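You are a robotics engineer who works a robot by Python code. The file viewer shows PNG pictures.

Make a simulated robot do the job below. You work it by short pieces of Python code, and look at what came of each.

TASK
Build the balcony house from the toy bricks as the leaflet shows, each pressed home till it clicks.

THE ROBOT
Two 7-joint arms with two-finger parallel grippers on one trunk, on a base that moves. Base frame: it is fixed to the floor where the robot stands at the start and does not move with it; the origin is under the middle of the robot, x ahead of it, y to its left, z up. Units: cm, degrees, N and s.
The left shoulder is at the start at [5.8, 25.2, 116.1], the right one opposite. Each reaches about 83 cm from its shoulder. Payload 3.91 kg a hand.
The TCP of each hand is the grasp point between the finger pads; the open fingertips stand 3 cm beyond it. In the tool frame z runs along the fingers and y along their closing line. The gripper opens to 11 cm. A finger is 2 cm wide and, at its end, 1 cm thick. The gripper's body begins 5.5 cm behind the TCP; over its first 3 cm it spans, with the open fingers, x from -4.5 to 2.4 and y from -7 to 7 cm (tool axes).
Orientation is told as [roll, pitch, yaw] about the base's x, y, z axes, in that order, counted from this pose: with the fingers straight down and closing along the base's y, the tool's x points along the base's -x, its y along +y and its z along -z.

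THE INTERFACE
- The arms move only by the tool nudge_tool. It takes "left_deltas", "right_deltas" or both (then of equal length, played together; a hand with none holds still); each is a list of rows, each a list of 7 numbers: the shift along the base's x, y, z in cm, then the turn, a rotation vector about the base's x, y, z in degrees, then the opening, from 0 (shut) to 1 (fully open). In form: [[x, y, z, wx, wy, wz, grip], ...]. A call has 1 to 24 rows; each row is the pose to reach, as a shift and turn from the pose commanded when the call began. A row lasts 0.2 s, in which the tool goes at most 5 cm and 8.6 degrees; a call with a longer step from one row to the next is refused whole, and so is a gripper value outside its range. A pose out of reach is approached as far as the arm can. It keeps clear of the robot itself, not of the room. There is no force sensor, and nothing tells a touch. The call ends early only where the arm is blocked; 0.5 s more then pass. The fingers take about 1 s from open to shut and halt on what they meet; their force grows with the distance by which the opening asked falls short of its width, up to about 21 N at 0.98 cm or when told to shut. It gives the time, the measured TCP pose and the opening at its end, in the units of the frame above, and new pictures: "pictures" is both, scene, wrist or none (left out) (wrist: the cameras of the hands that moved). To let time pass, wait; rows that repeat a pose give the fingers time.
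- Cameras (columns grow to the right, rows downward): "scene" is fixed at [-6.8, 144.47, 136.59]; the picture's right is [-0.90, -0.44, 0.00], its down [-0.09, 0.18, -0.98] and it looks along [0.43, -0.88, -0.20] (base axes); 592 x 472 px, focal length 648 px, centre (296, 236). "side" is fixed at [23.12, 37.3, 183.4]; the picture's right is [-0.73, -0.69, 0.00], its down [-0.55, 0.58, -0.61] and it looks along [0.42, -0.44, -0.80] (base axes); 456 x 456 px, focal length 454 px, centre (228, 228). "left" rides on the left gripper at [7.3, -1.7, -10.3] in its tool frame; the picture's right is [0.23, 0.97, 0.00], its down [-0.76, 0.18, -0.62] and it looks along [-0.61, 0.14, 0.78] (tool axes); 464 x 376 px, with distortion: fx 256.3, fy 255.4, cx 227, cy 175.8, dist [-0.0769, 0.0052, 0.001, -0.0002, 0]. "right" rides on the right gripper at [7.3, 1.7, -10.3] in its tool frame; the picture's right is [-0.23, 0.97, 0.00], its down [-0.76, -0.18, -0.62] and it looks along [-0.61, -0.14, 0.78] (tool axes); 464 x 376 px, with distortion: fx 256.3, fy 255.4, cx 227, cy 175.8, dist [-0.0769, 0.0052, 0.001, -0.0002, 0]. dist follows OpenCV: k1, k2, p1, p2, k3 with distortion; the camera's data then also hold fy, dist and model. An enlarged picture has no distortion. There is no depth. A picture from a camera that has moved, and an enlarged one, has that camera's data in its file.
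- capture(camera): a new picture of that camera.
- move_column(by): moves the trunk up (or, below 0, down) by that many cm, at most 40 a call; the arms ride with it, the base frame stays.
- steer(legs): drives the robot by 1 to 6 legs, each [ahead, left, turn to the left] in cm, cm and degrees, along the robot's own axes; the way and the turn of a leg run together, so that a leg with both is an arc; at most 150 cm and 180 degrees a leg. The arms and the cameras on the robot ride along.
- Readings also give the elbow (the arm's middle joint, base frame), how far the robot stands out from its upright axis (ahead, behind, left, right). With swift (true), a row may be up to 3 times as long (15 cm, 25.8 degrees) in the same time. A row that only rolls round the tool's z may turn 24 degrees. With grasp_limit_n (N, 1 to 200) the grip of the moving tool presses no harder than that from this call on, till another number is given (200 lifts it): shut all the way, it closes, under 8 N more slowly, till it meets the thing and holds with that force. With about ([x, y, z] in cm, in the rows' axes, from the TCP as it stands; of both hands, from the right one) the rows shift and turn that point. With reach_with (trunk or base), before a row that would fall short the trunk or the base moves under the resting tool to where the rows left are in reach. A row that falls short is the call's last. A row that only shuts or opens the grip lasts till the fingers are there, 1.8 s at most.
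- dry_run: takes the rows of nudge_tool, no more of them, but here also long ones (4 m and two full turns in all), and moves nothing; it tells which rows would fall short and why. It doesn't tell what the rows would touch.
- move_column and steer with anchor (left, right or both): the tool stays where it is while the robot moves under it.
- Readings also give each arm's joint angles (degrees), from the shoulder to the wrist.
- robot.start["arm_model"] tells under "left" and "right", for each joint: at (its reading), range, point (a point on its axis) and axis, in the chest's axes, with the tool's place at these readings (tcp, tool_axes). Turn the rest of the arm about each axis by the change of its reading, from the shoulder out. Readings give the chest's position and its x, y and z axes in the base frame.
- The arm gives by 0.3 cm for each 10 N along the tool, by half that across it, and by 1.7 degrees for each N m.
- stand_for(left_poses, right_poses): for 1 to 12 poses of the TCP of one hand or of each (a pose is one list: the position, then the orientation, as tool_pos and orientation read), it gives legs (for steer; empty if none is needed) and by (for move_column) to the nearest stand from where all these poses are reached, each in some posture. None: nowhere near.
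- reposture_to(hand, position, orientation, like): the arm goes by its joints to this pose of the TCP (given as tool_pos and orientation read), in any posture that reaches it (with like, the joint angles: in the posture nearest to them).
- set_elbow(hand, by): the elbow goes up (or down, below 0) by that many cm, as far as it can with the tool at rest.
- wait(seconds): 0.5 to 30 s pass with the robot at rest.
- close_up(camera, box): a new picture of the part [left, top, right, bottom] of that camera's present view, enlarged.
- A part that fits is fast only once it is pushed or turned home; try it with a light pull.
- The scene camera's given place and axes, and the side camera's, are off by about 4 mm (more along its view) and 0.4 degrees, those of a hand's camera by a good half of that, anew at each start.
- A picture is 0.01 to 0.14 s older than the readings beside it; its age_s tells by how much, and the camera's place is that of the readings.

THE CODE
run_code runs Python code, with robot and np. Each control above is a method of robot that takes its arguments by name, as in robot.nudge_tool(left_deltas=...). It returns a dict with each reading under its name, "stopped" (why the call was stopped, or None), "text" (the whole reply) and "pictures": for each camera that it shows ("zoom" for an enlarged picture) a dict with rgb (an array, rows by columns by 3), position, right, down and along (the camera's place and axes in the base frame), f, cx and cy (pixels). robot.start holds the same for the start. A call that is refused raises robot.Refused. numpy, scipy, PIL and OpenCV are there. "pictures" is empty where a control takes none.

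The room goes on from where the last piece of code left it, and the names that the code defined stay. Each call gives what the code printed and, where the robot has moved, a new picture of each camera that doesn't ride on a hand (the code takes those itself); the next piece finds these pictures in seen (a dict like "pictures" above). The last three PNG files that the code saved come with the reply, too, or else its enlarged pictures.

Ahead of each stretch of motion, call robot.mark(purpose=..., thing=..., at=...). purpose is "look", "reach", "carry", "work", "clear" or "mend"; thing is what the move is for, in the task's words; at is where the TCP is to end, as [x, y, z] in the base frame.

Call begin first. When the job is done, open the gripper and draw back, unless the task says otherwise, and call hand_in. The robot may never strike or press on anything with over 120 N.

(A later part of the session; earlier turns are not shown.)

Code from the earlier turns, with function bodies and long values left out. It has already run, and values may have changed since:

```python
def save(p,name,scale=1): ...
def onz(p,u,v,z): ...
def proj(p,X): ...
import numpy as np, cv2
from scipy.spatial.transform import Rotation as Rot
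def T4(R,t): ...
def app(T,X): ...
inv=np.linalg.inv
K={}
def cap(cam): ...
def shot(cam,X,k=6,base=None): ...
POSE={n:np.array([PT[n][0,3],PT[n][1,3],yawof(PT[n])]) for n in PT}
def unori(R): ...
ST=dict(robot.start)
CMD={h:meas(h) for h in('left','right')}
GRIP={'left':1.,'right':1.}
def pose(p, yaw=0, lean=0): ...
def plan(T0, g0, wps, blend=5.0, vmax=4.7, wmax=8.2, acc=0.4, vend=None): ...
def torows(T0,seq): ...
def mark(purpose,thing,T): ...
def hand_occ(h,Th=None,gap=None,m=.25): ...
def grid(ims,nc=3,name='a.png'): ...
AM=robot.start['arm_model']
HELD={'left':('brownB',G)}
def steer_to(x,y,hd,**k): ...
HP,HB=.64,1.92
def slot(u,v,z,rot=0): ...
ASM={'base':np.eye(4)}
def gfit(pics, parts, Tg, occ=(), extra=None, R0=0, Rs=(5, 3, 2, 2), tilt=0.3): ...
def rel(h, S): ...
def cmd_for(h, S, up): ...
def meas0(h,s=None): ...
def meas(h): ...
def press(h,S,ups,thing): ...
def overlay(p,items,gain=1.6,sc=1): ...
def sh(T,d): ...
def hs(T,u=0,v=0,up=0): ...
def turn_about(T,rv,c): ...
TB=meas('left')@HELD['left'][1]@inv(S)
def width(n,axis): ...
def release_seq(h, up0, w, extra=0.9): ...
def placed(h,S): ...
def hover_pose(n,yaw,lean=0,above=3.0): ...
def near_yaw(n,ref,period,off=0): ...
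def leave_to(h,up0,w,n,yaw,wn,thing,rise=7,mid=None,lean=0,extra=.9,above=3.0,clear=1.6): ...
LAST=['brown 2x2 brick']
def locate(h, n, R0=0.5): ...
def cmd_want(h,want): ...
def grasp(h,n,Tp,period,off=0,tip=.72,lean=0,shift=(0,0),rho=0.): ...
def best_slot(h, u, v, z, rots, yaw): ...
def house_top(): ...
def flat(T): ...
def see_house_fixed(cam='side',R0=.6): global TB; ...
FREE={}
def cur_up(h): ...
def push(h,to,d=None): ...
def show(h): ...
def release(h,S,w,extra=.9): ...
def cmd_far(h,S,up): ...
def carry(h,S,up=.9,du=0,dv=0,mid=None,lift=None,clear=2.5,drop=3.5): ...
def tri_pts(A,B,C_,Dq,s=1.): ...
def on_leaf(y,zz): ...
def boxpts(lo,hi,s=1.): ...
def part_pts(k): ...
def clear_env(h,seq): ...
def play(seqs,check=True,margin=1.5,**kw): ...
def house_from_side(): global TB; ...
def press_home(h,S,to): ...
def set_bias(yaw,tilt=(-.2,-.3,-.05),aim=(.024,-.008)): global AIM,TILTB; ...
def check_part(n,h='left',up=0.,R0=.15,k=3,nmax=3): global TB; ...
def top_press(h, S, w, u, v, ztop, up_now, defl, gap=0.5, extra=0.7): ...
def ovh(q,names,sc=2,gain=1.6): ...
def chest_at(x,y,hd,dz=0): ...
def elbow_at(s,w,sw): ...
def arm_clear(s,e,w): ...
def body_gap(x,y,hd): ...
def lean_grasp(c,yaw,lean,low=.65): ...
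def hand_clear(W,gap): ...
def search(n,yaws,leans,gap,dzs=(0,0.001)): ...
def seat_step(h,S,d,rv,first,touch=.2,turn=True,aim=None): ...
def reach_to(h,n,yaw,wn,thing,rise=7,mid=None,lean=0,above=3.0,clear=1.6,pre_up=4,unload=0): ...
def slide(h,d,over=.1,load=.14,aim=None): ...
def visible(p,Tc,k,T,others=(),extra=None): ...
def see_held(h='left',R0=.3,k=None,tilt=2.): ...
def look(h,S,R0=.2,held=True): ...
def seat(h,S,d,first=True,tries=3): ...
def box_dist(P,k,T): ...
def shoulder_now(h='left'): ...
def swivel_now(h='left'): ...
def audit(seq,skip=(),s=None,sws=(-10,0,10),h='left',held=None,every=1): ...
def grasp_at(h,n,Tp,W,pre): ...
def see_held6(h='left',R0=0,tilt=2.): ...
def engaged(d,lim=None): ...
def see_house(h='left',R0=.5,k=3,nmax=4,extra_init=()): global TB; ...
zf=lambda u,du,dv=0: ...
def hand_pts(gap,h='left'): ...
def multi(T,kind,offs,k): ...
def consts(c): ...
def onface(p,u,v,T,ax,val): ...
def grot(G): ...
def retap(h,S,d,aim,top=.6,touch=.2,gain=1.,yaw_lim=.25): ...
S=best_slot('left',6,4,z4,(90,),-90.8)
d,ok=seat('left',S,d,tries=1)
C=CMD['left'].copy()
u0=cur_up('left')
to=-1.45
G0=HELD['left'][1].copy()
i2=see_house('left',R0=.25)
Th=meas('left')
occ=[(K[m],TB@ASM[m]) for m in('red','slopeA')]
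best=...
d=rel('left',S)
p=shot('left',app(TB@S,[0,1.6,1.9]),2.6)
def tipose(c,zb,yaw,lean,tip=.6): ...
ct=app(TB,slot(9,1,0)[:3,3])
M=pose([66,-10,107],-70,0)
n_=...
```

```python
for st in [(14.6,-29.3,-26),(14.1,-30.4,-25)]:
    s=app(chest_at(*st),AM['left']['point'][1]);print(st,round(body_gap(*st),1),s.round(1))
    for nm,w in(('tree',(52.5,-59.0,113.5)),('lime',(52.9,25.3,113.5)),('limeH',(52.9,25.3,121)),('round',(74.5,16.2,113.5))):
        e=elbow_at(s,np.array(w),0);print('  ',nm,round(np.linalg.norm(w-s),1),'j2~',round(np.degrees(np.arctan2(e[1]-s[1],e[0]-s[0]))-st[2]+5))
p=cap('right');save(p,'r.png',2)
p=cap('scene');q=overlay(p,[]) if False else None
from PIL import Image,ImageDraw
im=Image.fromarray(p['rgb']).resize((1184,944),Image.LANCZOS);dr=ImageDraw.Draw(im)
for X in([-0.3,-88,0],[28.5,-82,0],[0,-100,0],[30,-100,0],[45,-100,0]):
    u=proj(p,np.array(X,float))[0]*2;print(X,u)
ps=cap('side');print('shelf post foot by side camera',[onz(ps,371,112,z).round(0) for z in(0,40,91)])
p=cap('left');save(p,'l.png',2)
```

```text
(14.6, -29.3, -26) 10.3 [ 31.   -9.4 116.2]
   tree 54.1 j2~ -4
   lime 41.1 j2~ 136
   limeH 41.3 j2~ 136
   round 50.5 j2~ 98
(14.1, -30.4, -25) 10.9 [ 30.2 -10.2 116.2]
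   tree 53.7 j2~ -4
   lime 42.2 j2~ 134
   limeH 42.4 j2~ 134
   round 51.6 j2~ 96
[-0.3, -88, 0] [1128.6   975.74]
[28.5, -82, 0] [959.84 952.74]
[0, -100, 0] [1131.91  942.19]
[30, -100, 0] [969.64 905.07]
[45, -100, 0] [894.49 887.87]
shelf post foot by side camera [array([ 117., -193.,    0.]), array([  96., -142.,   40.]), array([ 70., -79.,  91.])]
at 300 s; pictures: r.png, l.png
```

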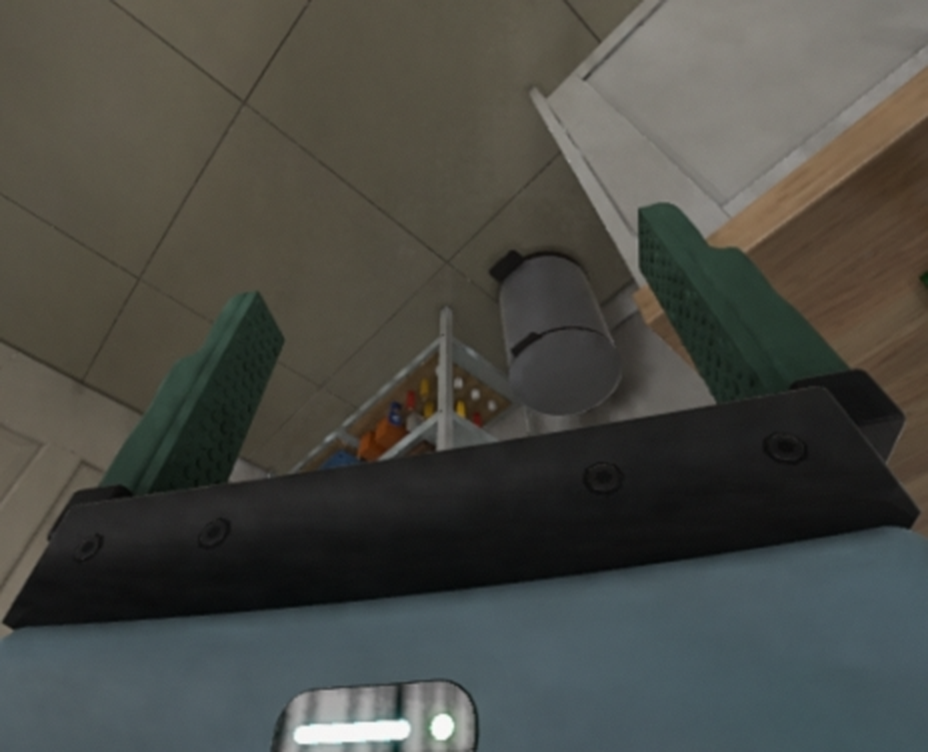

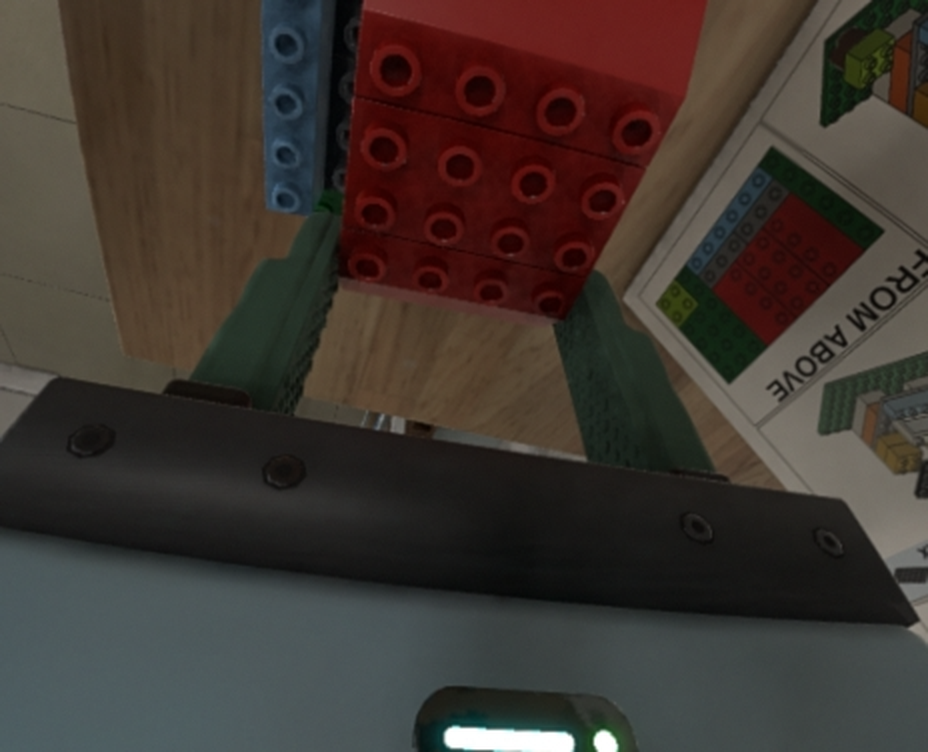

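```python
placed('left',S)
C=CMD['left'];Tu=hs(C,-.09,0,-cur_up('left'));g=7.3/11
mark('clear',LAST[0],sh(Tu,[0,0,4]))
play({'left':[(Tu,0.),(Tu,g)]},check=False)
LAST[0]='round brown brick';yw=near_yaw('round',-80,90,0);Hr=hover_pose('round',yw,-8,2.8);g2=5/11
mark('reach',LAST[0],sh(Hr,[0,0,-4.1]))
seq=plan(Tu,g,[(sh(Tu,[0,0,2.0]),g),(sh(Tu,[0,2.5,3.8]),g),(pose([59,-38,108],-88,4),g),(pose([61,-27,107],-86,0),6.5/11)],blend=4)
audit(seq,every=2)
play({'left':seq})
steer_to(14.6,-29.3,-26)
print(shoulder_now(),swivel_now())
C=CMD['left'];seq=plan(C,GRIP['left'],[(pose([64,-8,105],-70,-4),g2),(sh(Hr,[-.5,-1.5,3.5]),g2),(Hr,g2)],blend=6,vend=.3)
audit(seq,every=3)
play({'left':seq})
Tp,inl=locate('left','round')
house_from_side()
p=shot('side',app(TB,[0,0,6]),6);save(p,'s.png',2)
p=shot('left',app(Tp,[0,0,1]),5);save(p,'l.png',1.5)
```

```text
left t 300.6 pos [ 57.22 -50.9  104.23] err [ 0.09 -0.33  0.36] gap 7.29 q [113, 11, -79, 86, 85, -92, 24] elbow [67, -19, 117]
0 [ 57.3 -50.6 104.8] leaf 10.8 wall 39.1 table 10.8/19.0 red 0.4 d 51 arm [7.7, 9.3, 11.4]
2 [ 57.9 -44.6 107.8] leaf 12.0 wall 39.1 table 13.8/22.0 slopeA 1.8 d 47 arm [6.5, 8.5, 11.0]
4 [ 59.5 -35.4 107.8] leaf 11.0 wall 38.4 table 13.8/22.1 slopeA 6.7 d 41 arm [7.5, 10.0, 12.7]
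6 [ 60.8 -28.1 107.1] leaf 10.0 wall 37.8 table 13.2/21.5 slopeA 13.9 d 36 arm [11.0, 12.3, 13.9]
clearance leaflet, wall [ 9.89 37.73]
left t 303.2 pos [ 61.09 -27.14 107.2 ] err [ 0.09 -0.23  0.04] gap 6.53 q [115, 46, -74, 124, 101, -103, 33] elbow [73, 0, 119]
base [14.62, -29.45, -26.5] [44.9, 28.0, 54.4, 64.9]
left t 305.4 pos [ 58.04 -30.15 107.18] err [ 0.14 -0.2   0.04] gap 6.53 q [115, 46, -74, 124, 101, -103, 33] elbow [63, 0, 119]
right t 305.4 pos [ 27.92 -81.69 110.03] err [-0.04  0.11  0.15] gap 11.01 q [124, 85, -78, 124, -76, 108, -138] elbow [-1, -86, 119]
[ 30.6   -9.38 117.03] -8.0
0 [ 58.3 -28.9 106.9] leaf 12.2 wall 40.0 table 13.0/21.4 slopeA 12.1 d 35 arm [16.5, 17.6, 17.6]
3 [ 61.6 -17.  105.8] leaf 9.6 wall 37.9 table 11.9/20.2 slopeA 22.8 d 33 arm [16.1, 17.6, 17.6]
6 [ 65.6  -3.6 104.5] leaf 13.6 wall 35.1 table 10.5/18.9 round 20.4 d 36 arm [15.4, 17.3, 17.3]
9 [ 70.4   9.6 103.1] leaf 22.5 wall 31.6 table 9.1/17.4 round 8.5 d 44 arm [14.9, 17.6, 17.6]
12 [73.5 18.3 99.4] leaf 29.4 wall 29.3 table 5.4/13.7 round 3.2 d 51 arm [13.5, 16.9, 17.6]
clearance leaflet, wall [ 9.62 28.89]
left t 308.6 pos [73.41 18.73 98.77] err [ 0.01  0.09 -0.1 ] gap 5.05 q [96, 98, -74, 86, 86, -94, -55] elbow [44, 21, 118]
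round inl 0.92 n 215 [73.414, 19.033, 90.973] -159.15 moved [-0.03  0.04 -0.08] -0.15
side house inl 0.90 [ 55.78 -49.77  91.05] -90.46 vs [ 55.8  -49.61  91.11] -90.68
at 309 s; pictures: scene, side, a.png, s.png, l.png
```

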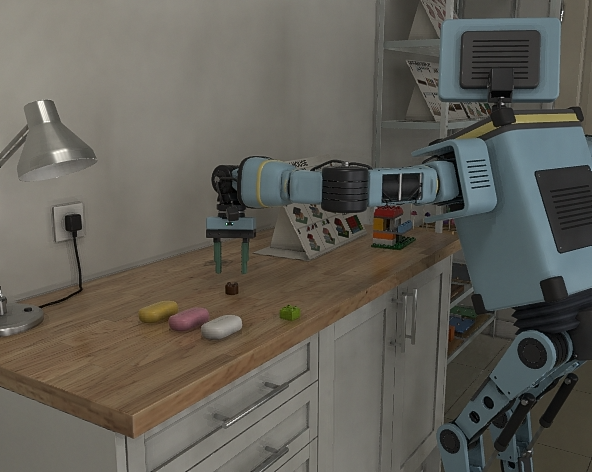

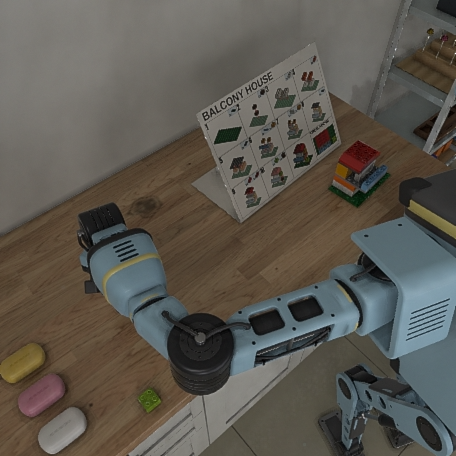

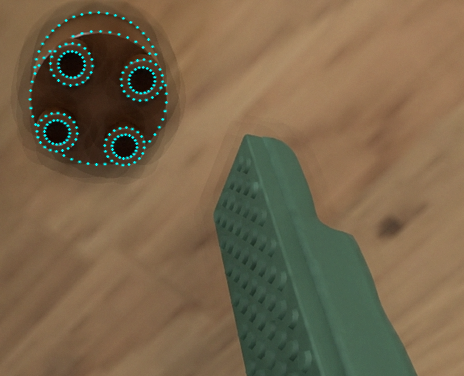

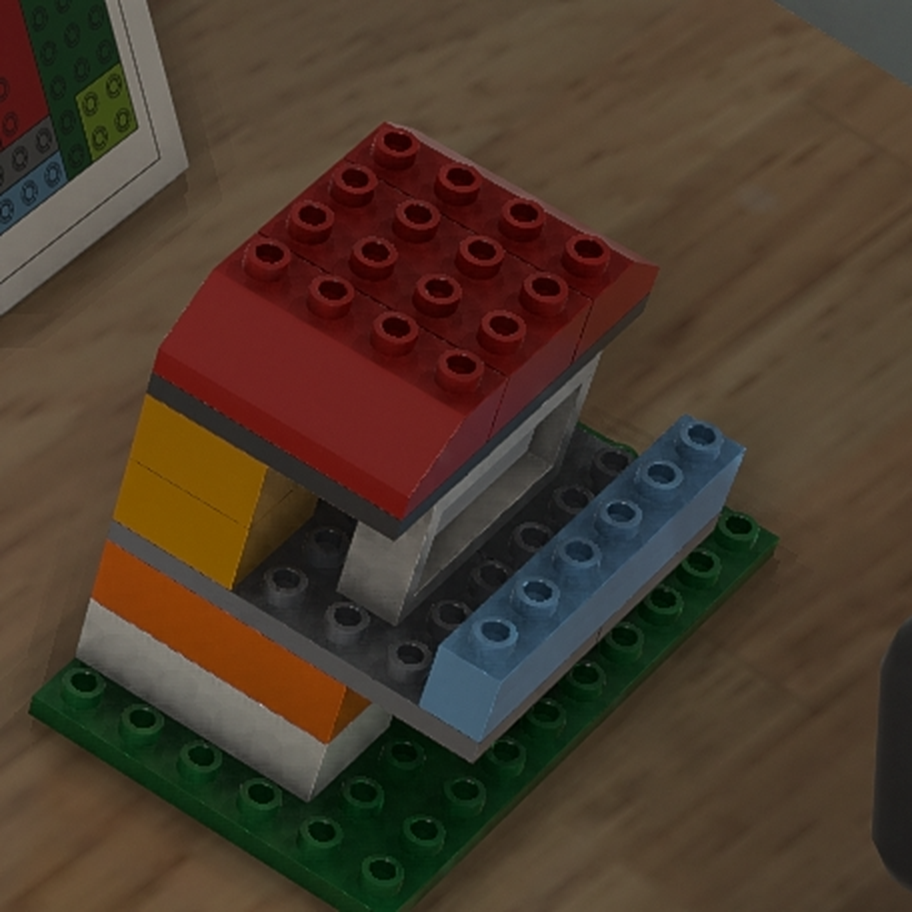

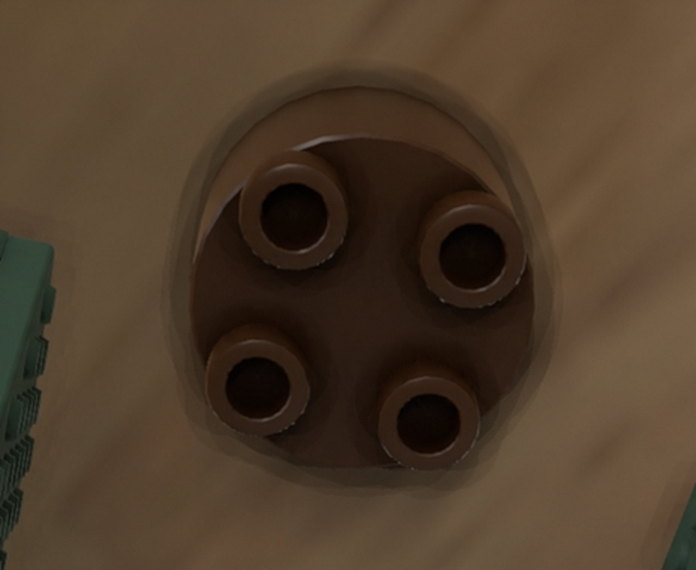

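```python
ims=grasp('left','round',Tp,90,off=0,tip=0.7,lean=-8);ims+=see_held6('left');grid(ims,name='b.png')
G=HELD['left'][1];print(ST['left_finger_gap'],grot(T4(Rot.from_euler('y',8,degrees=True).as_matrix()@G[:3,:3],[0,0,0])))
set_bias(-90,tilt=(-.1,-.2,-.03),aim=(.015,-.003));ENG=[.37,.05]
S=best_slot('left',9,1,HP,(0,90,180,270),-90.6)
ERRS=(np.array([.05,-.2,0.1]),np.array([.1,.1,-.1]))
Th=hs(cmd_far('left',S,1.0),.1,0,0);C=CMD['left'];print(unori(Th[:3,:3]))
def route(C,Th,top=108.3):
    zt=top-Th[2,3]
    return [(sh(C,[0,0,1.5]),0),(sh(C,[-.5,-2,6]),0),(pose([62,-14,106.5],-80,-8),0),(T4(Th[:3,:3],[55.5,-40,top+.3]),0),(hs(Th,.9,0,zt),0),(hs(Th,.5,0,4),0),(Th,0)]
seq=plan(C,0,route(C,Th),blend=4.5,vend=.2)
def partclear(seq,n): return [round(float(min(box_dist(app(T@HELD['left'][1],part_pts(K[n])),K[m],TB@ASM[m]).min() for m in ASM)),1) for T,g in seq]
print(partclear(seq,'round'));audit(seq[-12:],held=3.2)
```

```text
clearance leaflet, wall [27.81 28.98]
left t 310.4 pos [73.71 18.75 94.88] err [0.1  0.05 0.13] gap 3.0 q [93, 98, -78, 86, 86, -87, -53] elbow [45, 21, 118]
held round inl 0.88 n 199 [-0.122, 0.003, 3.735] slip [-0.04  0.03 -0.2 ] [-0.1  -0.09 -0.17]
held6 round inl 0.87 n 189 [-0.106, -0.004, 3.716] slip [ 0.02 -0.01 -0.02] [0.11 0.23 0.1 ]
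3.0 [ 0.09 -0.38  0.05]
[  0.09   8.08 -90.41]
[59.8, 58.9, 55.8, 51.5, 47.2, 43.0, 38.8, 34.7, 30.7, 26.4, 22.0, 17.6, 13.2, 8.8, 4.6, 1.8, 1.7, 1.6, 1.3, 2.2, 2.0, 1.7, 1.0, 0.5]
0 [ 58.3 -28.9 107.7] leaf 13.9 wall 40.0 table 13.7/22.0 slopeA 13.7 d 37 arm [16.2, 17.4, 17.4]
1 [ 57.2 -33.4 108.1] leaf 14.9 wall 40.7 table 14.1/22.3 slopeA 9.5 d 39 arm [13.7, 16.5, 17.4]
2 [ 56.1 -37.8 108.4] leaf 15.8 wall 41.4 table 14.4/22.6 slopeA 5.4 d 42 arm [12.1, 14.7, 17.4]
3 [ 55.1 -42.4 108.5] leaf 16.6 wall 41.9 table 14.5/22.8 slopeA 2.6 d 45 arm [12.1, 14.3, 17.0]
4 [ 54.3 -46.9 108.5] leaf 17.1 wall 42.3 table 14.5/22.7 red 2.5 d 48 arm [13.2, 15.1, 17.4]
5 [ 53.5 -51.5 108.4] leaf 17.5 wall 42.6 table 14.4/22.7 slopeB 2.4 d 51 arm [14.8, 16.5, 17.4]
6 [ 52.8 -55.9 107.6] leaf 17.6 wall 42.9 table 13.5/21.8 slopeB 2.4 d 55 arm [16.7, 17.4, 17.4]
7 [ 52.5 -57.1 103.8] leaf 15.9 wall 43.0 table 9.8/18.1 black 2.8 d 55 arm [16.1, 17.4, 17.4]
8 [ 52.5 -56.9 100.6] leaf 14.3 wall 43.0 table 6.6/14.8 blue 2.6 d 55 arm [14.5, 16.3, 17.4]
9 [ 52.5 -56.6  98.3] leaf 13.5 wall 43.0 table 4.2/12.5 slopeB 2.3 d 55 arm [13.3, 15.5, 17.2]
10 [ 52.5 -56.5  96.9] leaf 13.2 wall 43.0 table 2.8/11.1 base 1.7 d 54 arm [12.5, 15.1, 16.1]
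11 [ 52.5 -56.4  96.3] leaf 13.0 wall 43.0 table 2.3/10.6 base 1.2 d 54 arm [12.2, 14.9, 15.6]
at 310 s; pictures: scene, side, b.png
```

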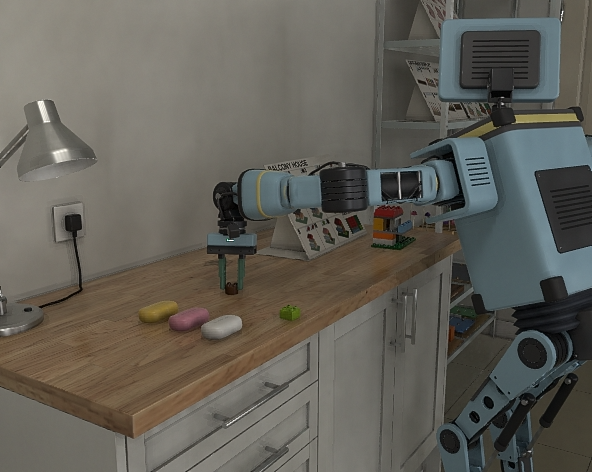

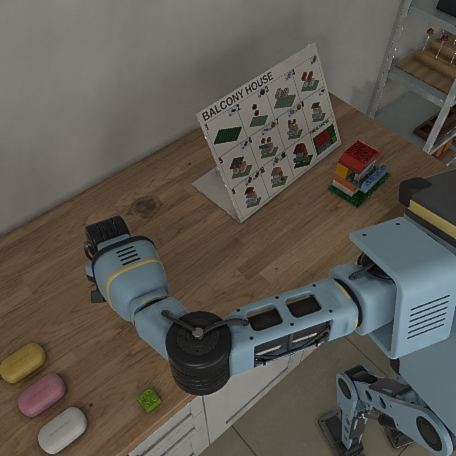

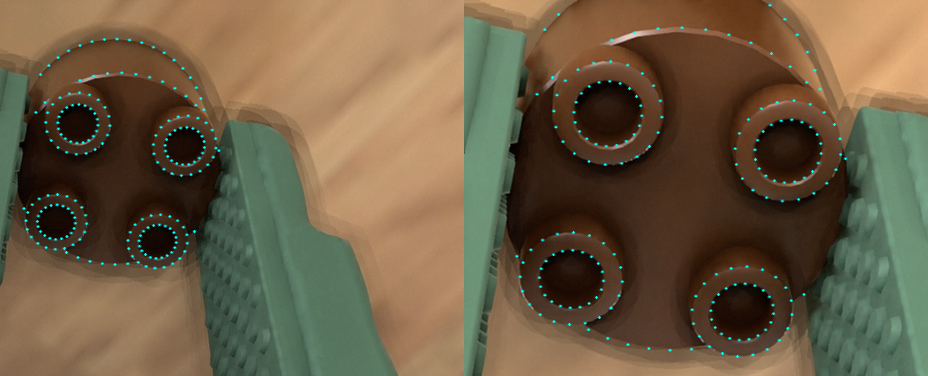

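```python
def route(C,Th,top=108.7):
    zt=top-Th[2,3]
    return [(sh(C,[0,0,1.5]),0),(sh(C,[-.5,-2,6]),0),(pose([62,-14,106.5],-80,-8),0),(T4(Th[:3,:3],[55.,-40,top]),0),(hs(Th,1.3,-.3,zt),0),(hs(Th,.5,0,3.5),0),(Th,0)]
seq=plan(C,0,route(C,Th),blend=4.,vend=.2);print(partclear(seq,'round')[-10:])
mark('carry',LAST[0],cmd_far('left',S,0))
play({'left':seq+[seq[-1]]})
i1=see_held6('left');i2=see_house('left',R0=.4);d=rel('left',S);grid(i1+i2)
p=cap('left');save(p,'l.png',2)
```

```text
[4.2, 2.0, 1.9, 1.9, 1.9, 2.4, 2.0, 1.8, 1.0, 0.5]
clearance leaflet, wall [10.91 29.05]
left t 316.2 pos [ 52.51 -56.36  96.4 ] err [ 0.25 -0.04 -0.16] gap 3.0 q [117, -4, -97, 75, 98, -91, 14] elbow [58, -29, 119]
held6 round inl 0.85 n 189 [-0.118, -0.007, 3.711] slip [-0.01 -0.   -0.01] [-0.02  0.11  0.01]
house inl 0.78 n 593 [55.905, -49.621, 91.076] [ -0.08   0.18 -90.63] moved [ 0.07  0.08 -0.03]
off slot: u,v,up [0.037, 0.11, 0.79] turn [-0.42 -0.38 -0.12]
at 316 s; pictures: scene, side, a.png, l.png
```

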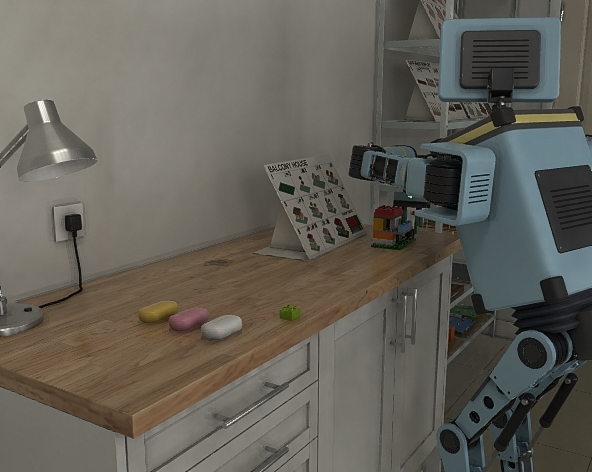

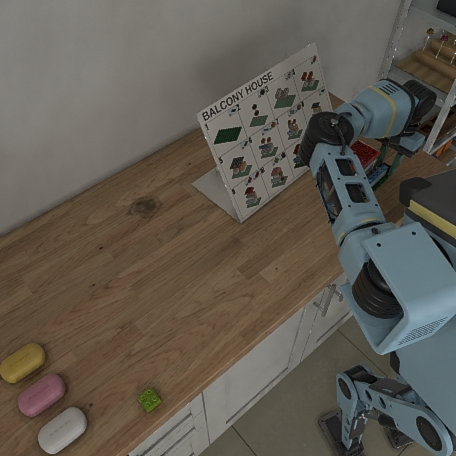

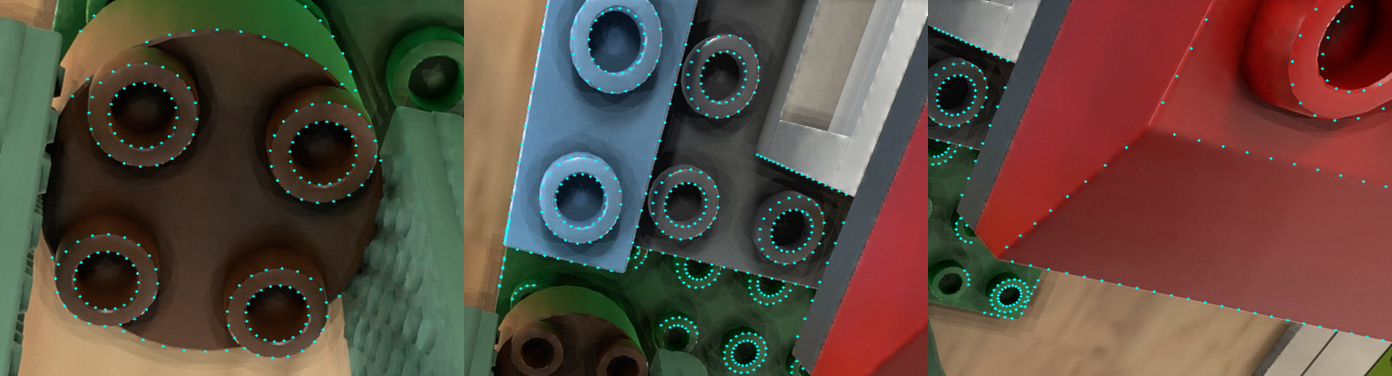

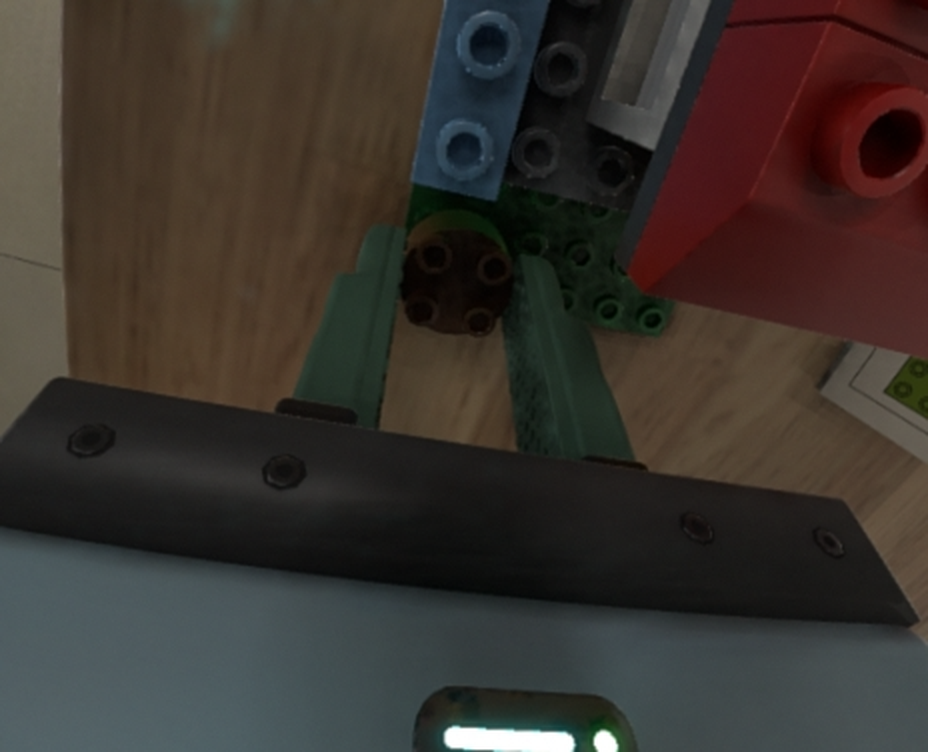

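```python
AIM=np.array([.005,-.003])
d,ok=seat('left',S,d,tries=1);print(ok)
p=shot('scene',app(TB@S,[0,0,1]),6);save(p,'c.png',2)
```

```text
left t 317.4 pos [ 52.52 -56.58  95.84] err [ 0.08 -0.13  0.08] gap 3.0 q [118, -4, -99, 75, 99, -90, 14] elbow [58, -29, 119]
house inl 0.79 n 719 [55.732, -49.71, 91.225] [ -0.12   0.23 -90.57] moved [-0.17 -0.09  0.15]
off slot: u,v,up [0.009, 0.004, 0.299] turn [-0.44 -0.39  0.06]
True
at 317 s; pictures: scene, side, a.png, c.png
```

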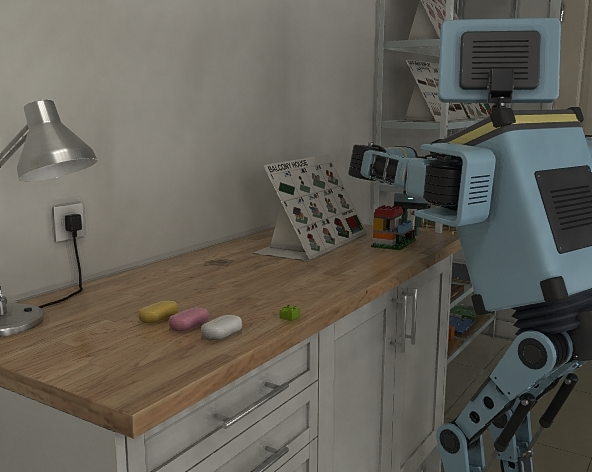

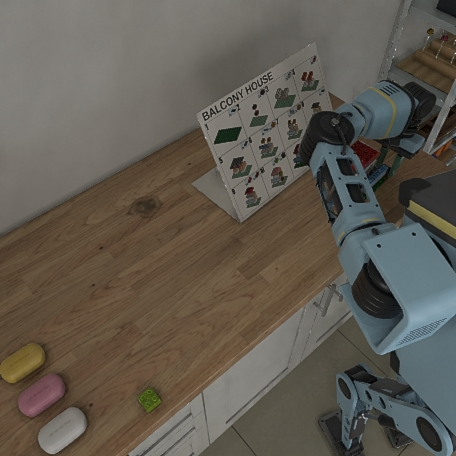

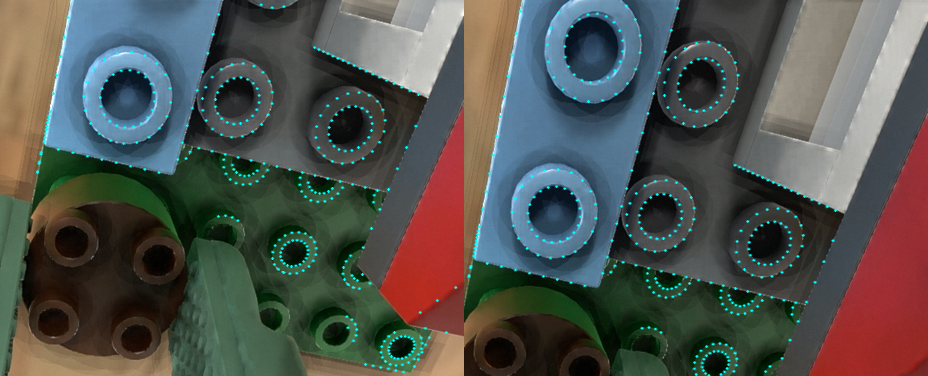

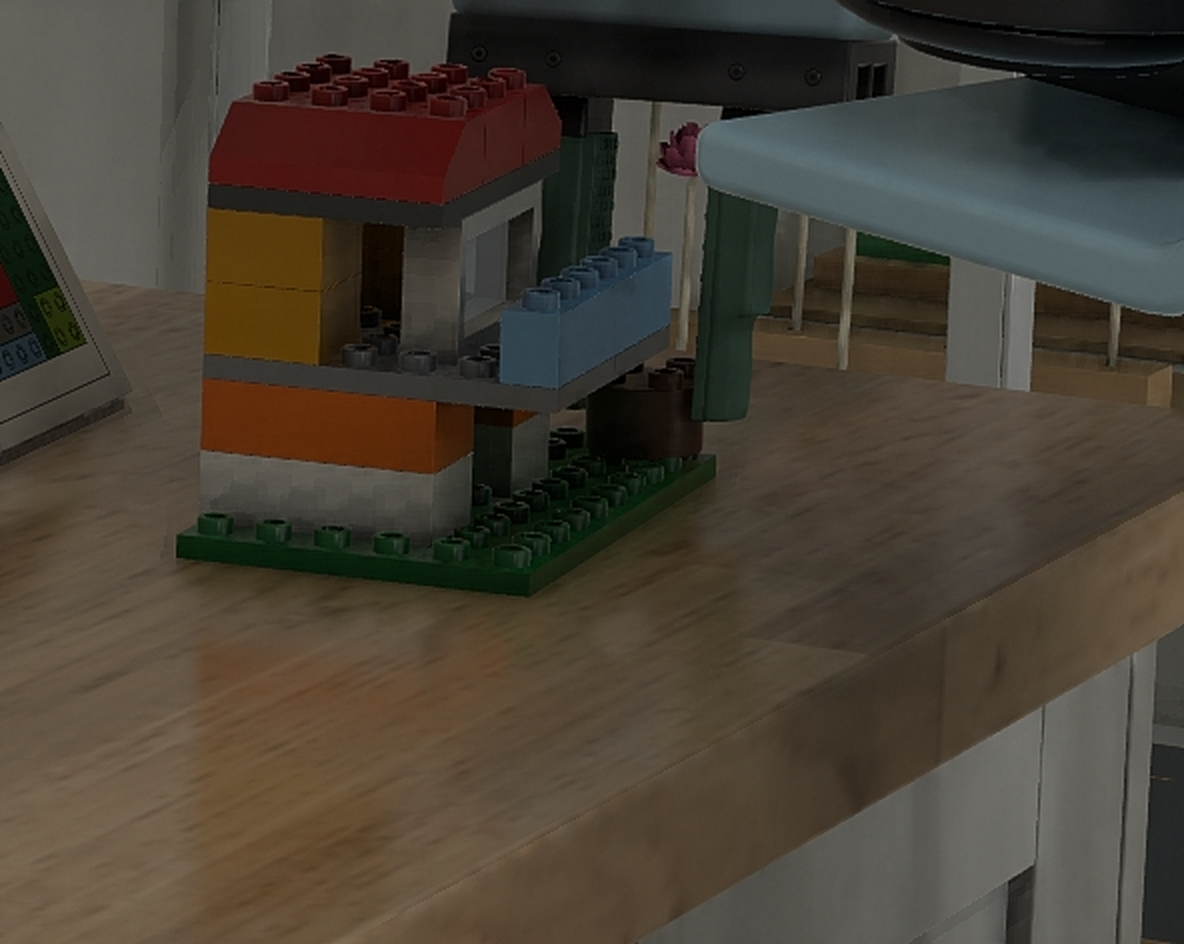

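```python
def press_lean(h,S,to,lat):
    C=CMD[h].copy();u0=cur_up(h);n_=max(2,int(np.ceil((u0-to)/.3)));G0=HELD[h][1].copy()
    mark('work',LAST[0],sh(C,[0,0,-u0]))
    play({h:[(hs(C,lat*(i+1)/n_,0,(to-u0)*(i+1)/n_),0.) for i in range(n_)]},check=False)
    i1=see_held6(h,R0=.2);i2=see_house(h,R0=.25);d=rel(h,S);grid(i1+i2);FREE['z']+=HELD[h][1][2,3]-G0[2,3];return d
d=press_lean('left',S,-.95,-.06)
p=shot('scene',app(TB@S,[0,0,1]),6);save(p,'c.png',2)
```

```text
left t 318.4 pos [ 52.46 -56.43  95.59] err [ 0.08 -0.2   0.93] gap 3.0 q [117, -4, -99, 75, 98, -90, 15] elbow [58, -29, 118]
held6 round inl 0.86 n 189 [-0.107, 0.011, 3.704] slip [ 0.01  0.02 -0.01] [-0.16  0.27  0.01]
house inl 0.79 n 574 [55.8, -49.741, 91.243] [ -0.02   0.15 -90.82] moved [ 0.07 -0.03  0.02]
off slot: u,v,up [0.003, 0.013, -0.018] turn [ 0.01 -0.19  0.02]
at 318 s; pictures: scene, side, a.png, c.png
```

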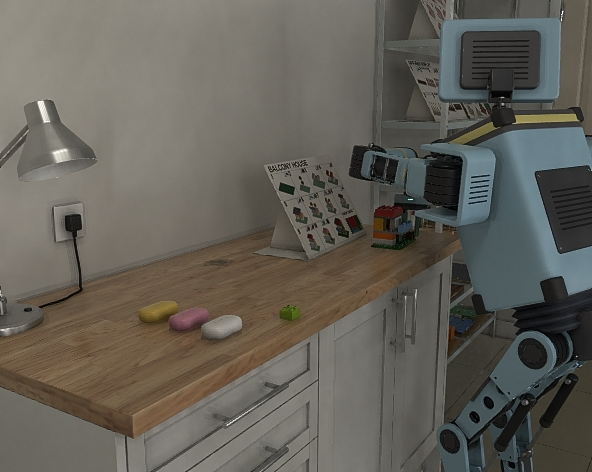

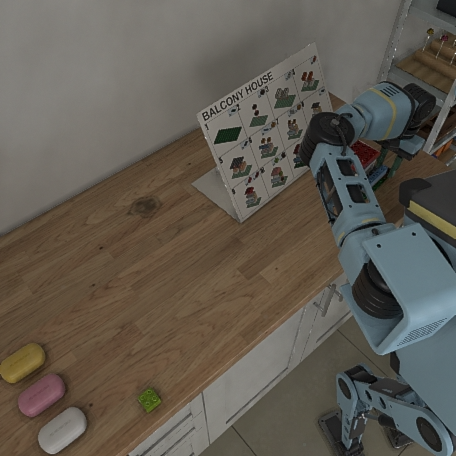

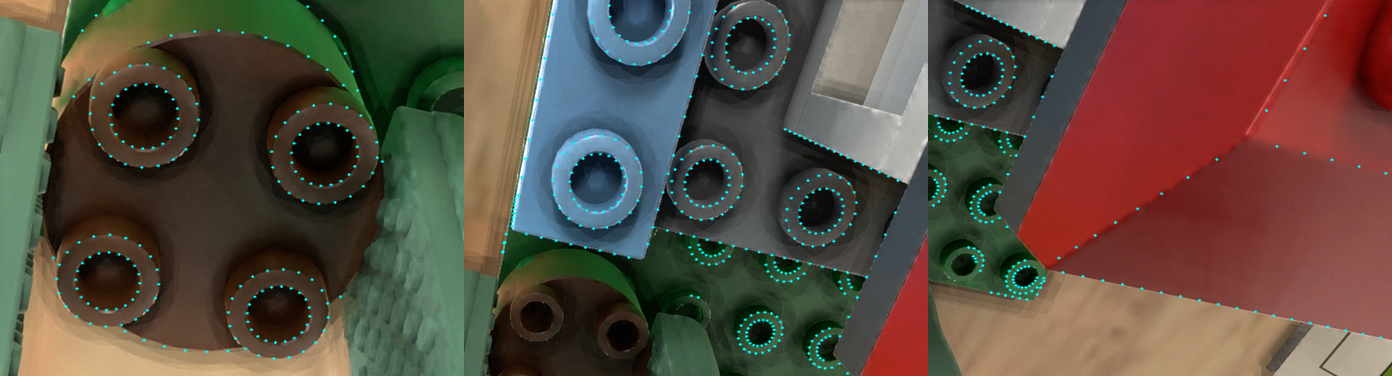

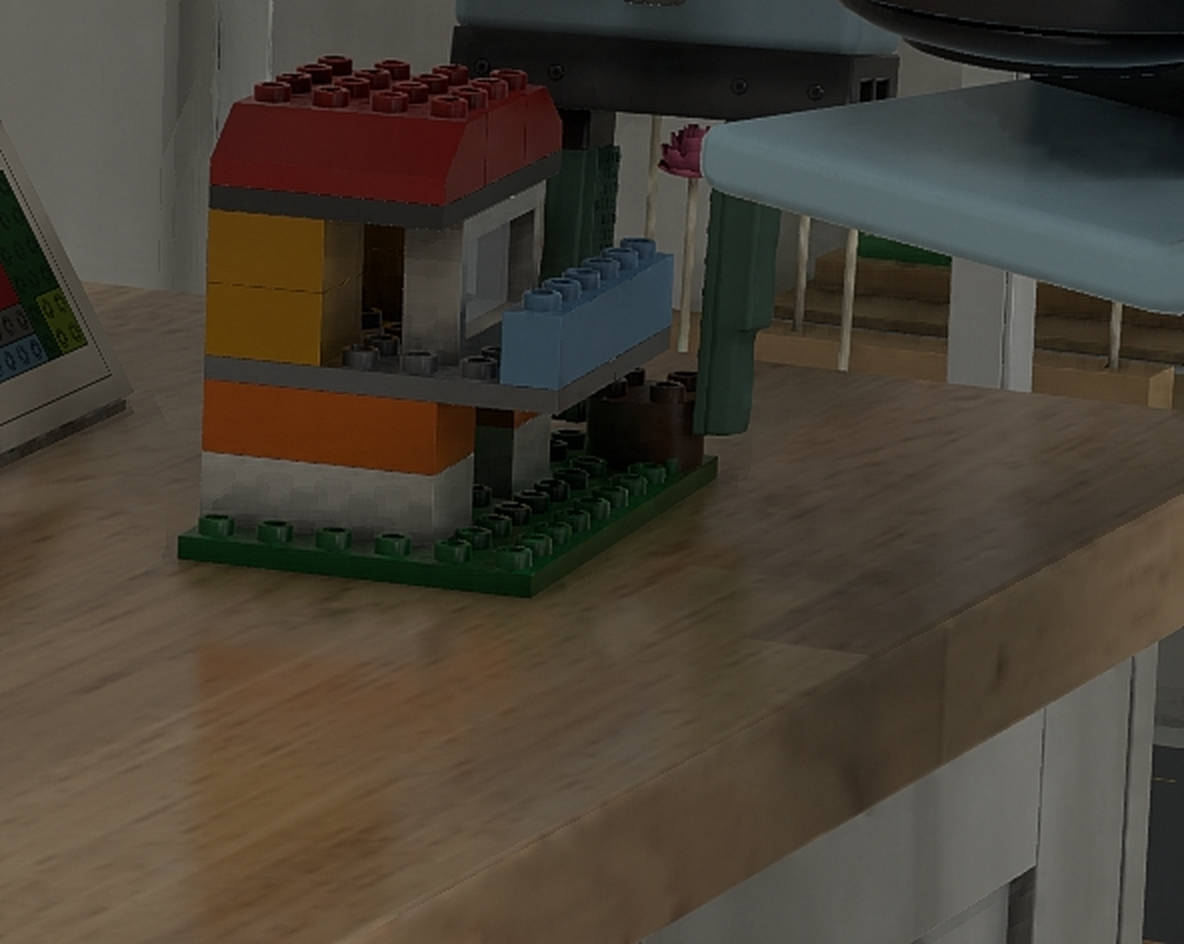

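```python
placed('left',S)
C=CMD['left'];Tu=hs(C,.06,0,-cur_up('left'));g=4.3/11;g2=5/11
yw=near_yaw('lime',-90,90,0);Hl=hover_pose('lime',yw,-8,2.8)
seq=plan(Tu,g,[(hs(Tu,.1,0,2.5),g),(hs(Tu,.8,0,12.6),g),(pose([55,-40,108],-90,-8),g2),(pose([61.5,-12,105.5],-92,-8),g2),(pose([58,14,103.5],-95,-8),g2),(sh(Hl,[.3,-1.2,3]),g2),(Hl,g2)],blend=4.5,vend=.3)
audit(seq,every=2)
mark('clear',LAST[0],sh(Tu,[0,0,12]))
play({'left':[(Tu,0.),(Tu,g)]},check=False)
LAST[0]='lime 2x2 brick';mark('reach',LAST[0],sh(Hl,[0,0,-4.1]))
play({'left':seq})
Tp,inl=locate('left','lime')
house_from_side()
```

```text
0 [ 52.4 -56.4  96.6] leaf 12.6 wall 43.1 table 2.5/10.8 round 0.5 d 54 arm [12.3, 15.0, 15.8]
2 [ 52.4 -56.9 103.9] leaf 15.5 wall 43.1 table 9.9/18.2 black 2.6 d 55 arm [16.0, 17.3, 17.3]
4 [ 53.5 -50.3 108.1] leaf 16.9 wall 42.7 table 14.1/22.3 slopeB 1.9 d 50 arm [14.1, 15.9, 17.3]
6 [ 54.9 -41.  108. ] leaf 15.8 wall 42.3 table 13.9/22.2 slopeA 2.6 d 43 arm [11.7, 14.0, 16.8]
8 [ 56.9 -31.8 107.3] leaf 14.0 wall 41.3 table 13.3/21.5 slopeA 11.0 d 38 arm [14.3, 17.1, 17.3]
10 [ 59.  -22.7 106.5] leaf 12.2 wall 40.2 table 12.4/20.7 slopeA 17.8 d 34 arm [16.3, 17.3, 17.3]
12 [ 61.  -13.5 105.6] leaf 10.7 wall 39.3 table 11.6/19.9 slopeA 25.8 d 32 arm [15.8, 17.3, 17.3]
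14 [ 60.5  -4.2 104.9] leaf 15.7 wall 40.8 table 10.9/19.2 lime 30.6 d 31 arm [15.3, 17.3, 17.3]
16 [ 59.2   5.1 104.2] leaf 22.8 wall 43.1 table 10.2/18.4 lime 21.5 d 31 arm [14.9, 17.3, 17.3]
18 [ 57.7  14.3 103.4] leaf 31.1 wall 45.7 table 9.4/17.7 lime 12.8 d 34 arm [14.5, 17.3, 17.3]
20 [ 54.7  23.1 102.2] leaf 39.5 wall 49.6 table 8.2/16.5 lime 6.5 d 38 arm [13.9, 17.3, 17.3]
22 [53.2 27.6 99.5] leaf 43.4 wall 51.6 table 5.4/13.7 lime 3.2 d 41 arm [12.5, 16.8, 17.3]
left t 319.1 pos [ 52.47 -56.37  95.7 ] err [ 0.12 -0.04 -0.06] gap 4.3 q [117, -4, -98, 76, 98, -90, 15] elbow [58, -29, 118]
clearance leaflet, wall [10.66 39.03]
left t 324.4 pos [53.07 27.88 98.92] err [-0.1   0.02  0.17] gap 4.93 q [111, 136, -88, 111, 84, -89, -95] elbow [22, 23, 118]
lime inl 0.96 n 280 [53.153, 28.33, 91.283] -96.39 moved [-0.05  0.05  0.23] -0.15
side house inl 0.90 [ 55.75 -49.73  91.05] -90.66 vs [ 55.8  -49.74  91.11] -90.82
at 324 s; pictures: scene, side, a.png
```

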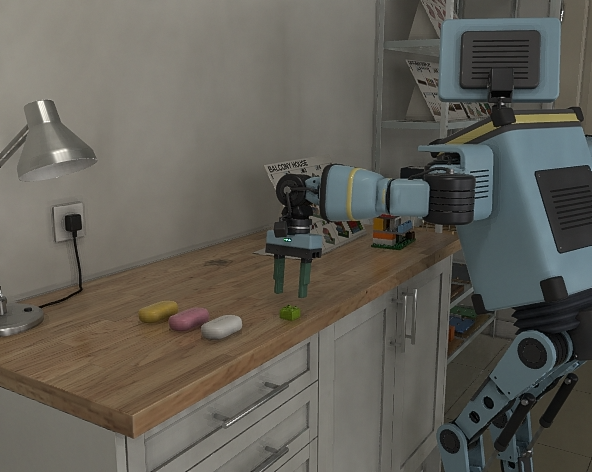

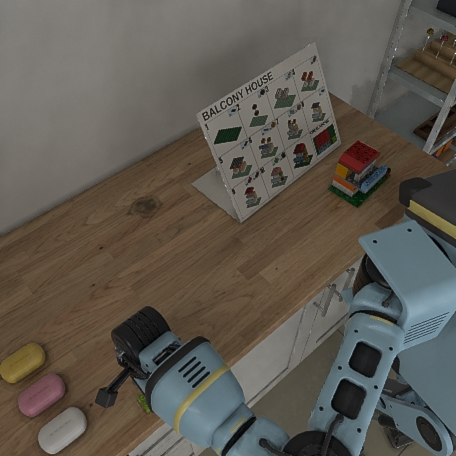

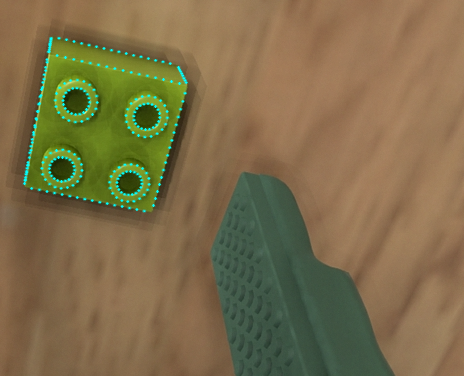

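```python
ims=grasp('left','lime',Tp,90,off=0,tip=0.6,lean=-8);ims+=see_held6('left');grid(ims,name='b.png')
G=HELD['left'][1];print(ST['left_finger_gap'],grot(T4(Rot.from_euler('y',8,degrees=True).as_matrix()@G[:3,:3],[0,0,0])))
S=best_slot('left',9,1,HP+HB,(0,90,180,270),-90.7)
ERRS=(np.array([.15,-.08,-0.08]),np.array([.1,.1,-.1]))
Th=hs(cmd_far('left',S,1.0),.05,0,0);C=CMD['left'];print(unori(Th[:3,:3]));top=108.6
wps=[(sh(C,[0,0,1.5]),0),(sh(C,[1.,-3,6]),0),(pose([59.5,8,104],-94,-8),0),(pose([61.5,-14,106.5],-92,-8),0),(T4(Th[:3,:3],[55.,-40,top]),0),(hs(Th,1.3,-.3,top-Th[2,3]),0),(hs(Th,.5,0,3.),0),(Th,0)]
seq=plan(C,0,wps,blend=4.,vend=.2);pc=partclear(seq,'lime');print(pc[-11:]);audit(seq[-8:],held=3.2)
assert min(pc[:-3])>1.2
mark('carry',LAST[0],cmd_far('left',S,0))
play({'left':seq+[seq[-1]]})
i1=see_held6('left');i2=see_house('left',R0=.4);d=rel('left',S);grid(i1+i2)
```

```text
clearance leaflet, wall [42.61 51.46]
left t 326.0 pos [53.18 27.76 94.53] err [ 0.14 -0.13 -0.05] gap 3.05 q [112, 136, -95, 111, 81, -83, -94] elbow [22, 23, 117]
held lime inl 0.91 n 232 [-0.093, -0.013, 3.49] slip [-0.16  0.02  0.09] [ 0.19  0.15 -0.26]
held6 lime inl 0.90 n 203 [-0.088, 0.001, 3.487] slip [ 0.    0.01 -0.  ] [-0.25  0.15 -0.07]
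3.05 [ 0.02 -0.1  -0.08]
[  0.03   7.8  -90.75]
[9.0, 4.8, 2.1, 2.1, 2.1, 1.9, 2.5, 2.2, 1.9, 1.1, 0.7]
0 [ 53.9 -46.5 108.6] leaf 17.5 wall 42.7 table 14.6/22.9 red 2.6 d 47 arm [12.9, 14.9, 17.3]
1 [ 53.2 -51.  108.6] leaf 17.9 wall 43.0 table 14.6/22.9 slopeB 2.6 d 51 arm [14.5, 16.2, 17.3]
2 [ 52.4 -55.4 108.4] leaf 18.3 wall 43.2 table 14.4/22.6 slopeB 2.9 d 54 arm [16.5, 17.3, 17.3]
3 [ 52.2 -57.3 105.3] leaf 16.9 wall 43.3 table 11.3/19.6 slopeB 3.1 d 55 arm [16.6, 17.3, 17.3]
4 [ 52.3 -57.  102.2] leaf 15.3 wall 43.2 table 8.2/16.5 black 2.8 d 55 arm [15.4, 16.7, 17.3]
5 [ 52.4 -56.7 100. ] leaf 14.3 wall 43.2 table 6.0/14.3 blue 2.5 d 54 arm [14.1, 15.9, 17.3]
6 [ 52.4 -56.5  98.7] leaf 13.8 wall 43.2 table 4.7/13.0 round 1.6 d 54 arm [13.4, 15.4, 17.1]
7 [ 52.4 -56.4  98.2] leaf 13.7 wall 43.2 table 4.2/12.5 round 1.2 d 54 arm [13.1, 15.2, 16.9]
clearance leaflet, wall [11.7  38.81]
left t 333.4 pos [ 52.43 -56.23  98.3 ] err [0.14 0.04 0.11] gap 3.04 q [119, -4, -96, 76, 99, -93, 14] elbow [58, -28, 119]
held6 lime inl 0.86 n 204 [-0.096, -0.0, 3.484] slip [-0.01 -0.   -0.  ] [-0.03  0.11  0.05]
house inl 0.79 n 734 [55.775, -49.635, 91.141] [  0.01   0.14 -90.78] moved [-0.03  0.03  0.03]
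off slot: u,v,up [-0.025, -0.003, 1.172] turn [-0.55 -0.48 -0.17]
at 333 s; pictures: scene, side, b.png, a.png
```

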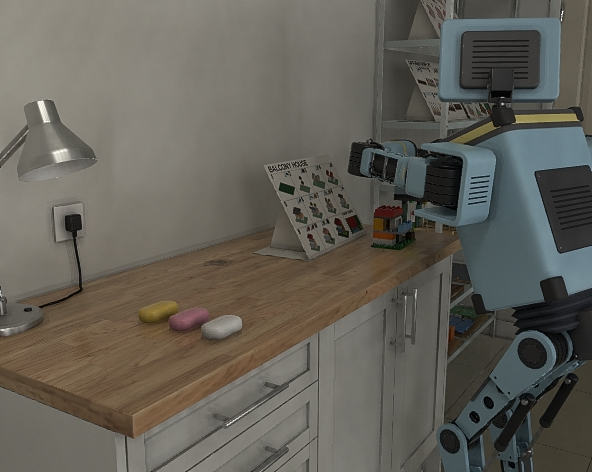

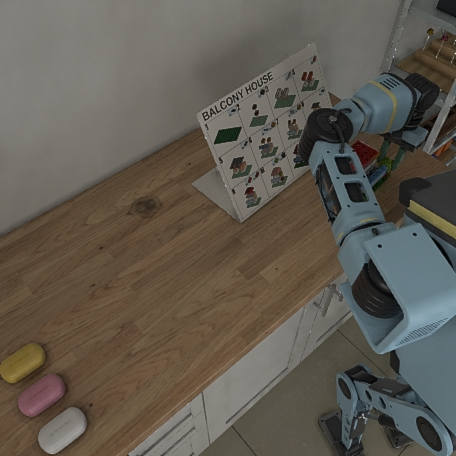

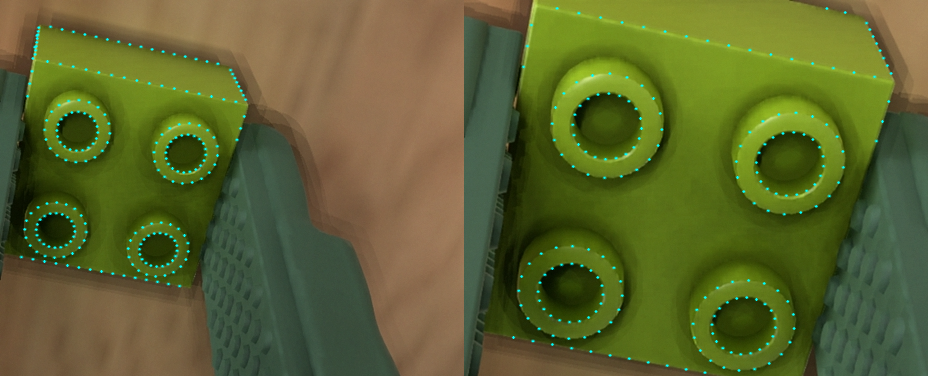

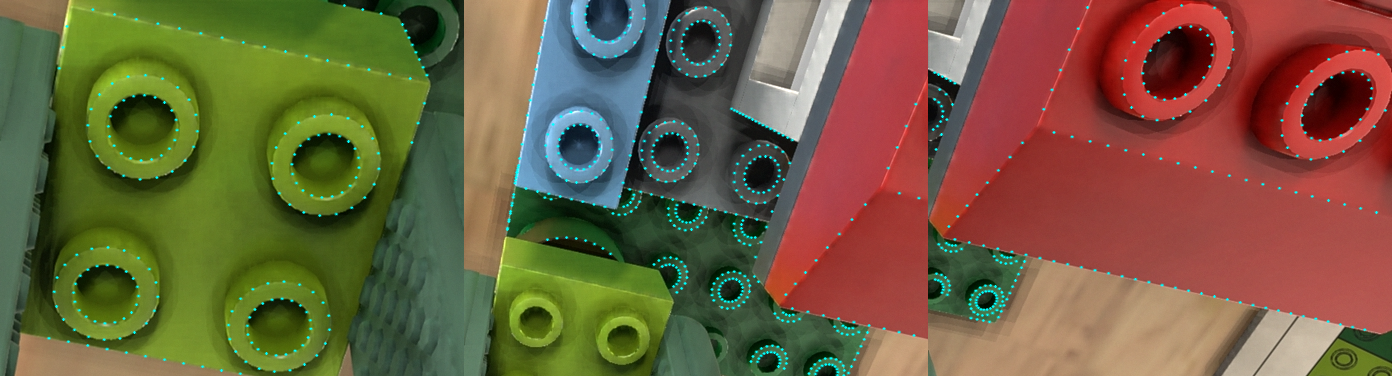

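```python
AIM=np.array([.008,.0])
d,ok=seat('left',S,d,tries=1);print(ok)
p=shot('scene',app(TB@S,[0,0,1]),6);save(p,'c.png',2)
```

```text
left t 334.7 pos [ 52.45 -56.33  97.52] err [0.19 0.02 0.22] gap 3.04 q [119, -4, -97, 76, 99, -92, 15] elbow [58, -28, 119]
house inl 0.78 n 1007 [55.856, -49.673, 91.11] [ -0.04   0.07 -91.  ] moved [ 0.08 -0.04 -0.03]
off slot: u,v,up [-0.007, -0.002, 0.334] turn [-0.11 -0.31 -0.01]
True
at 335 s; pictures: scene, side, a.png, c.png
```

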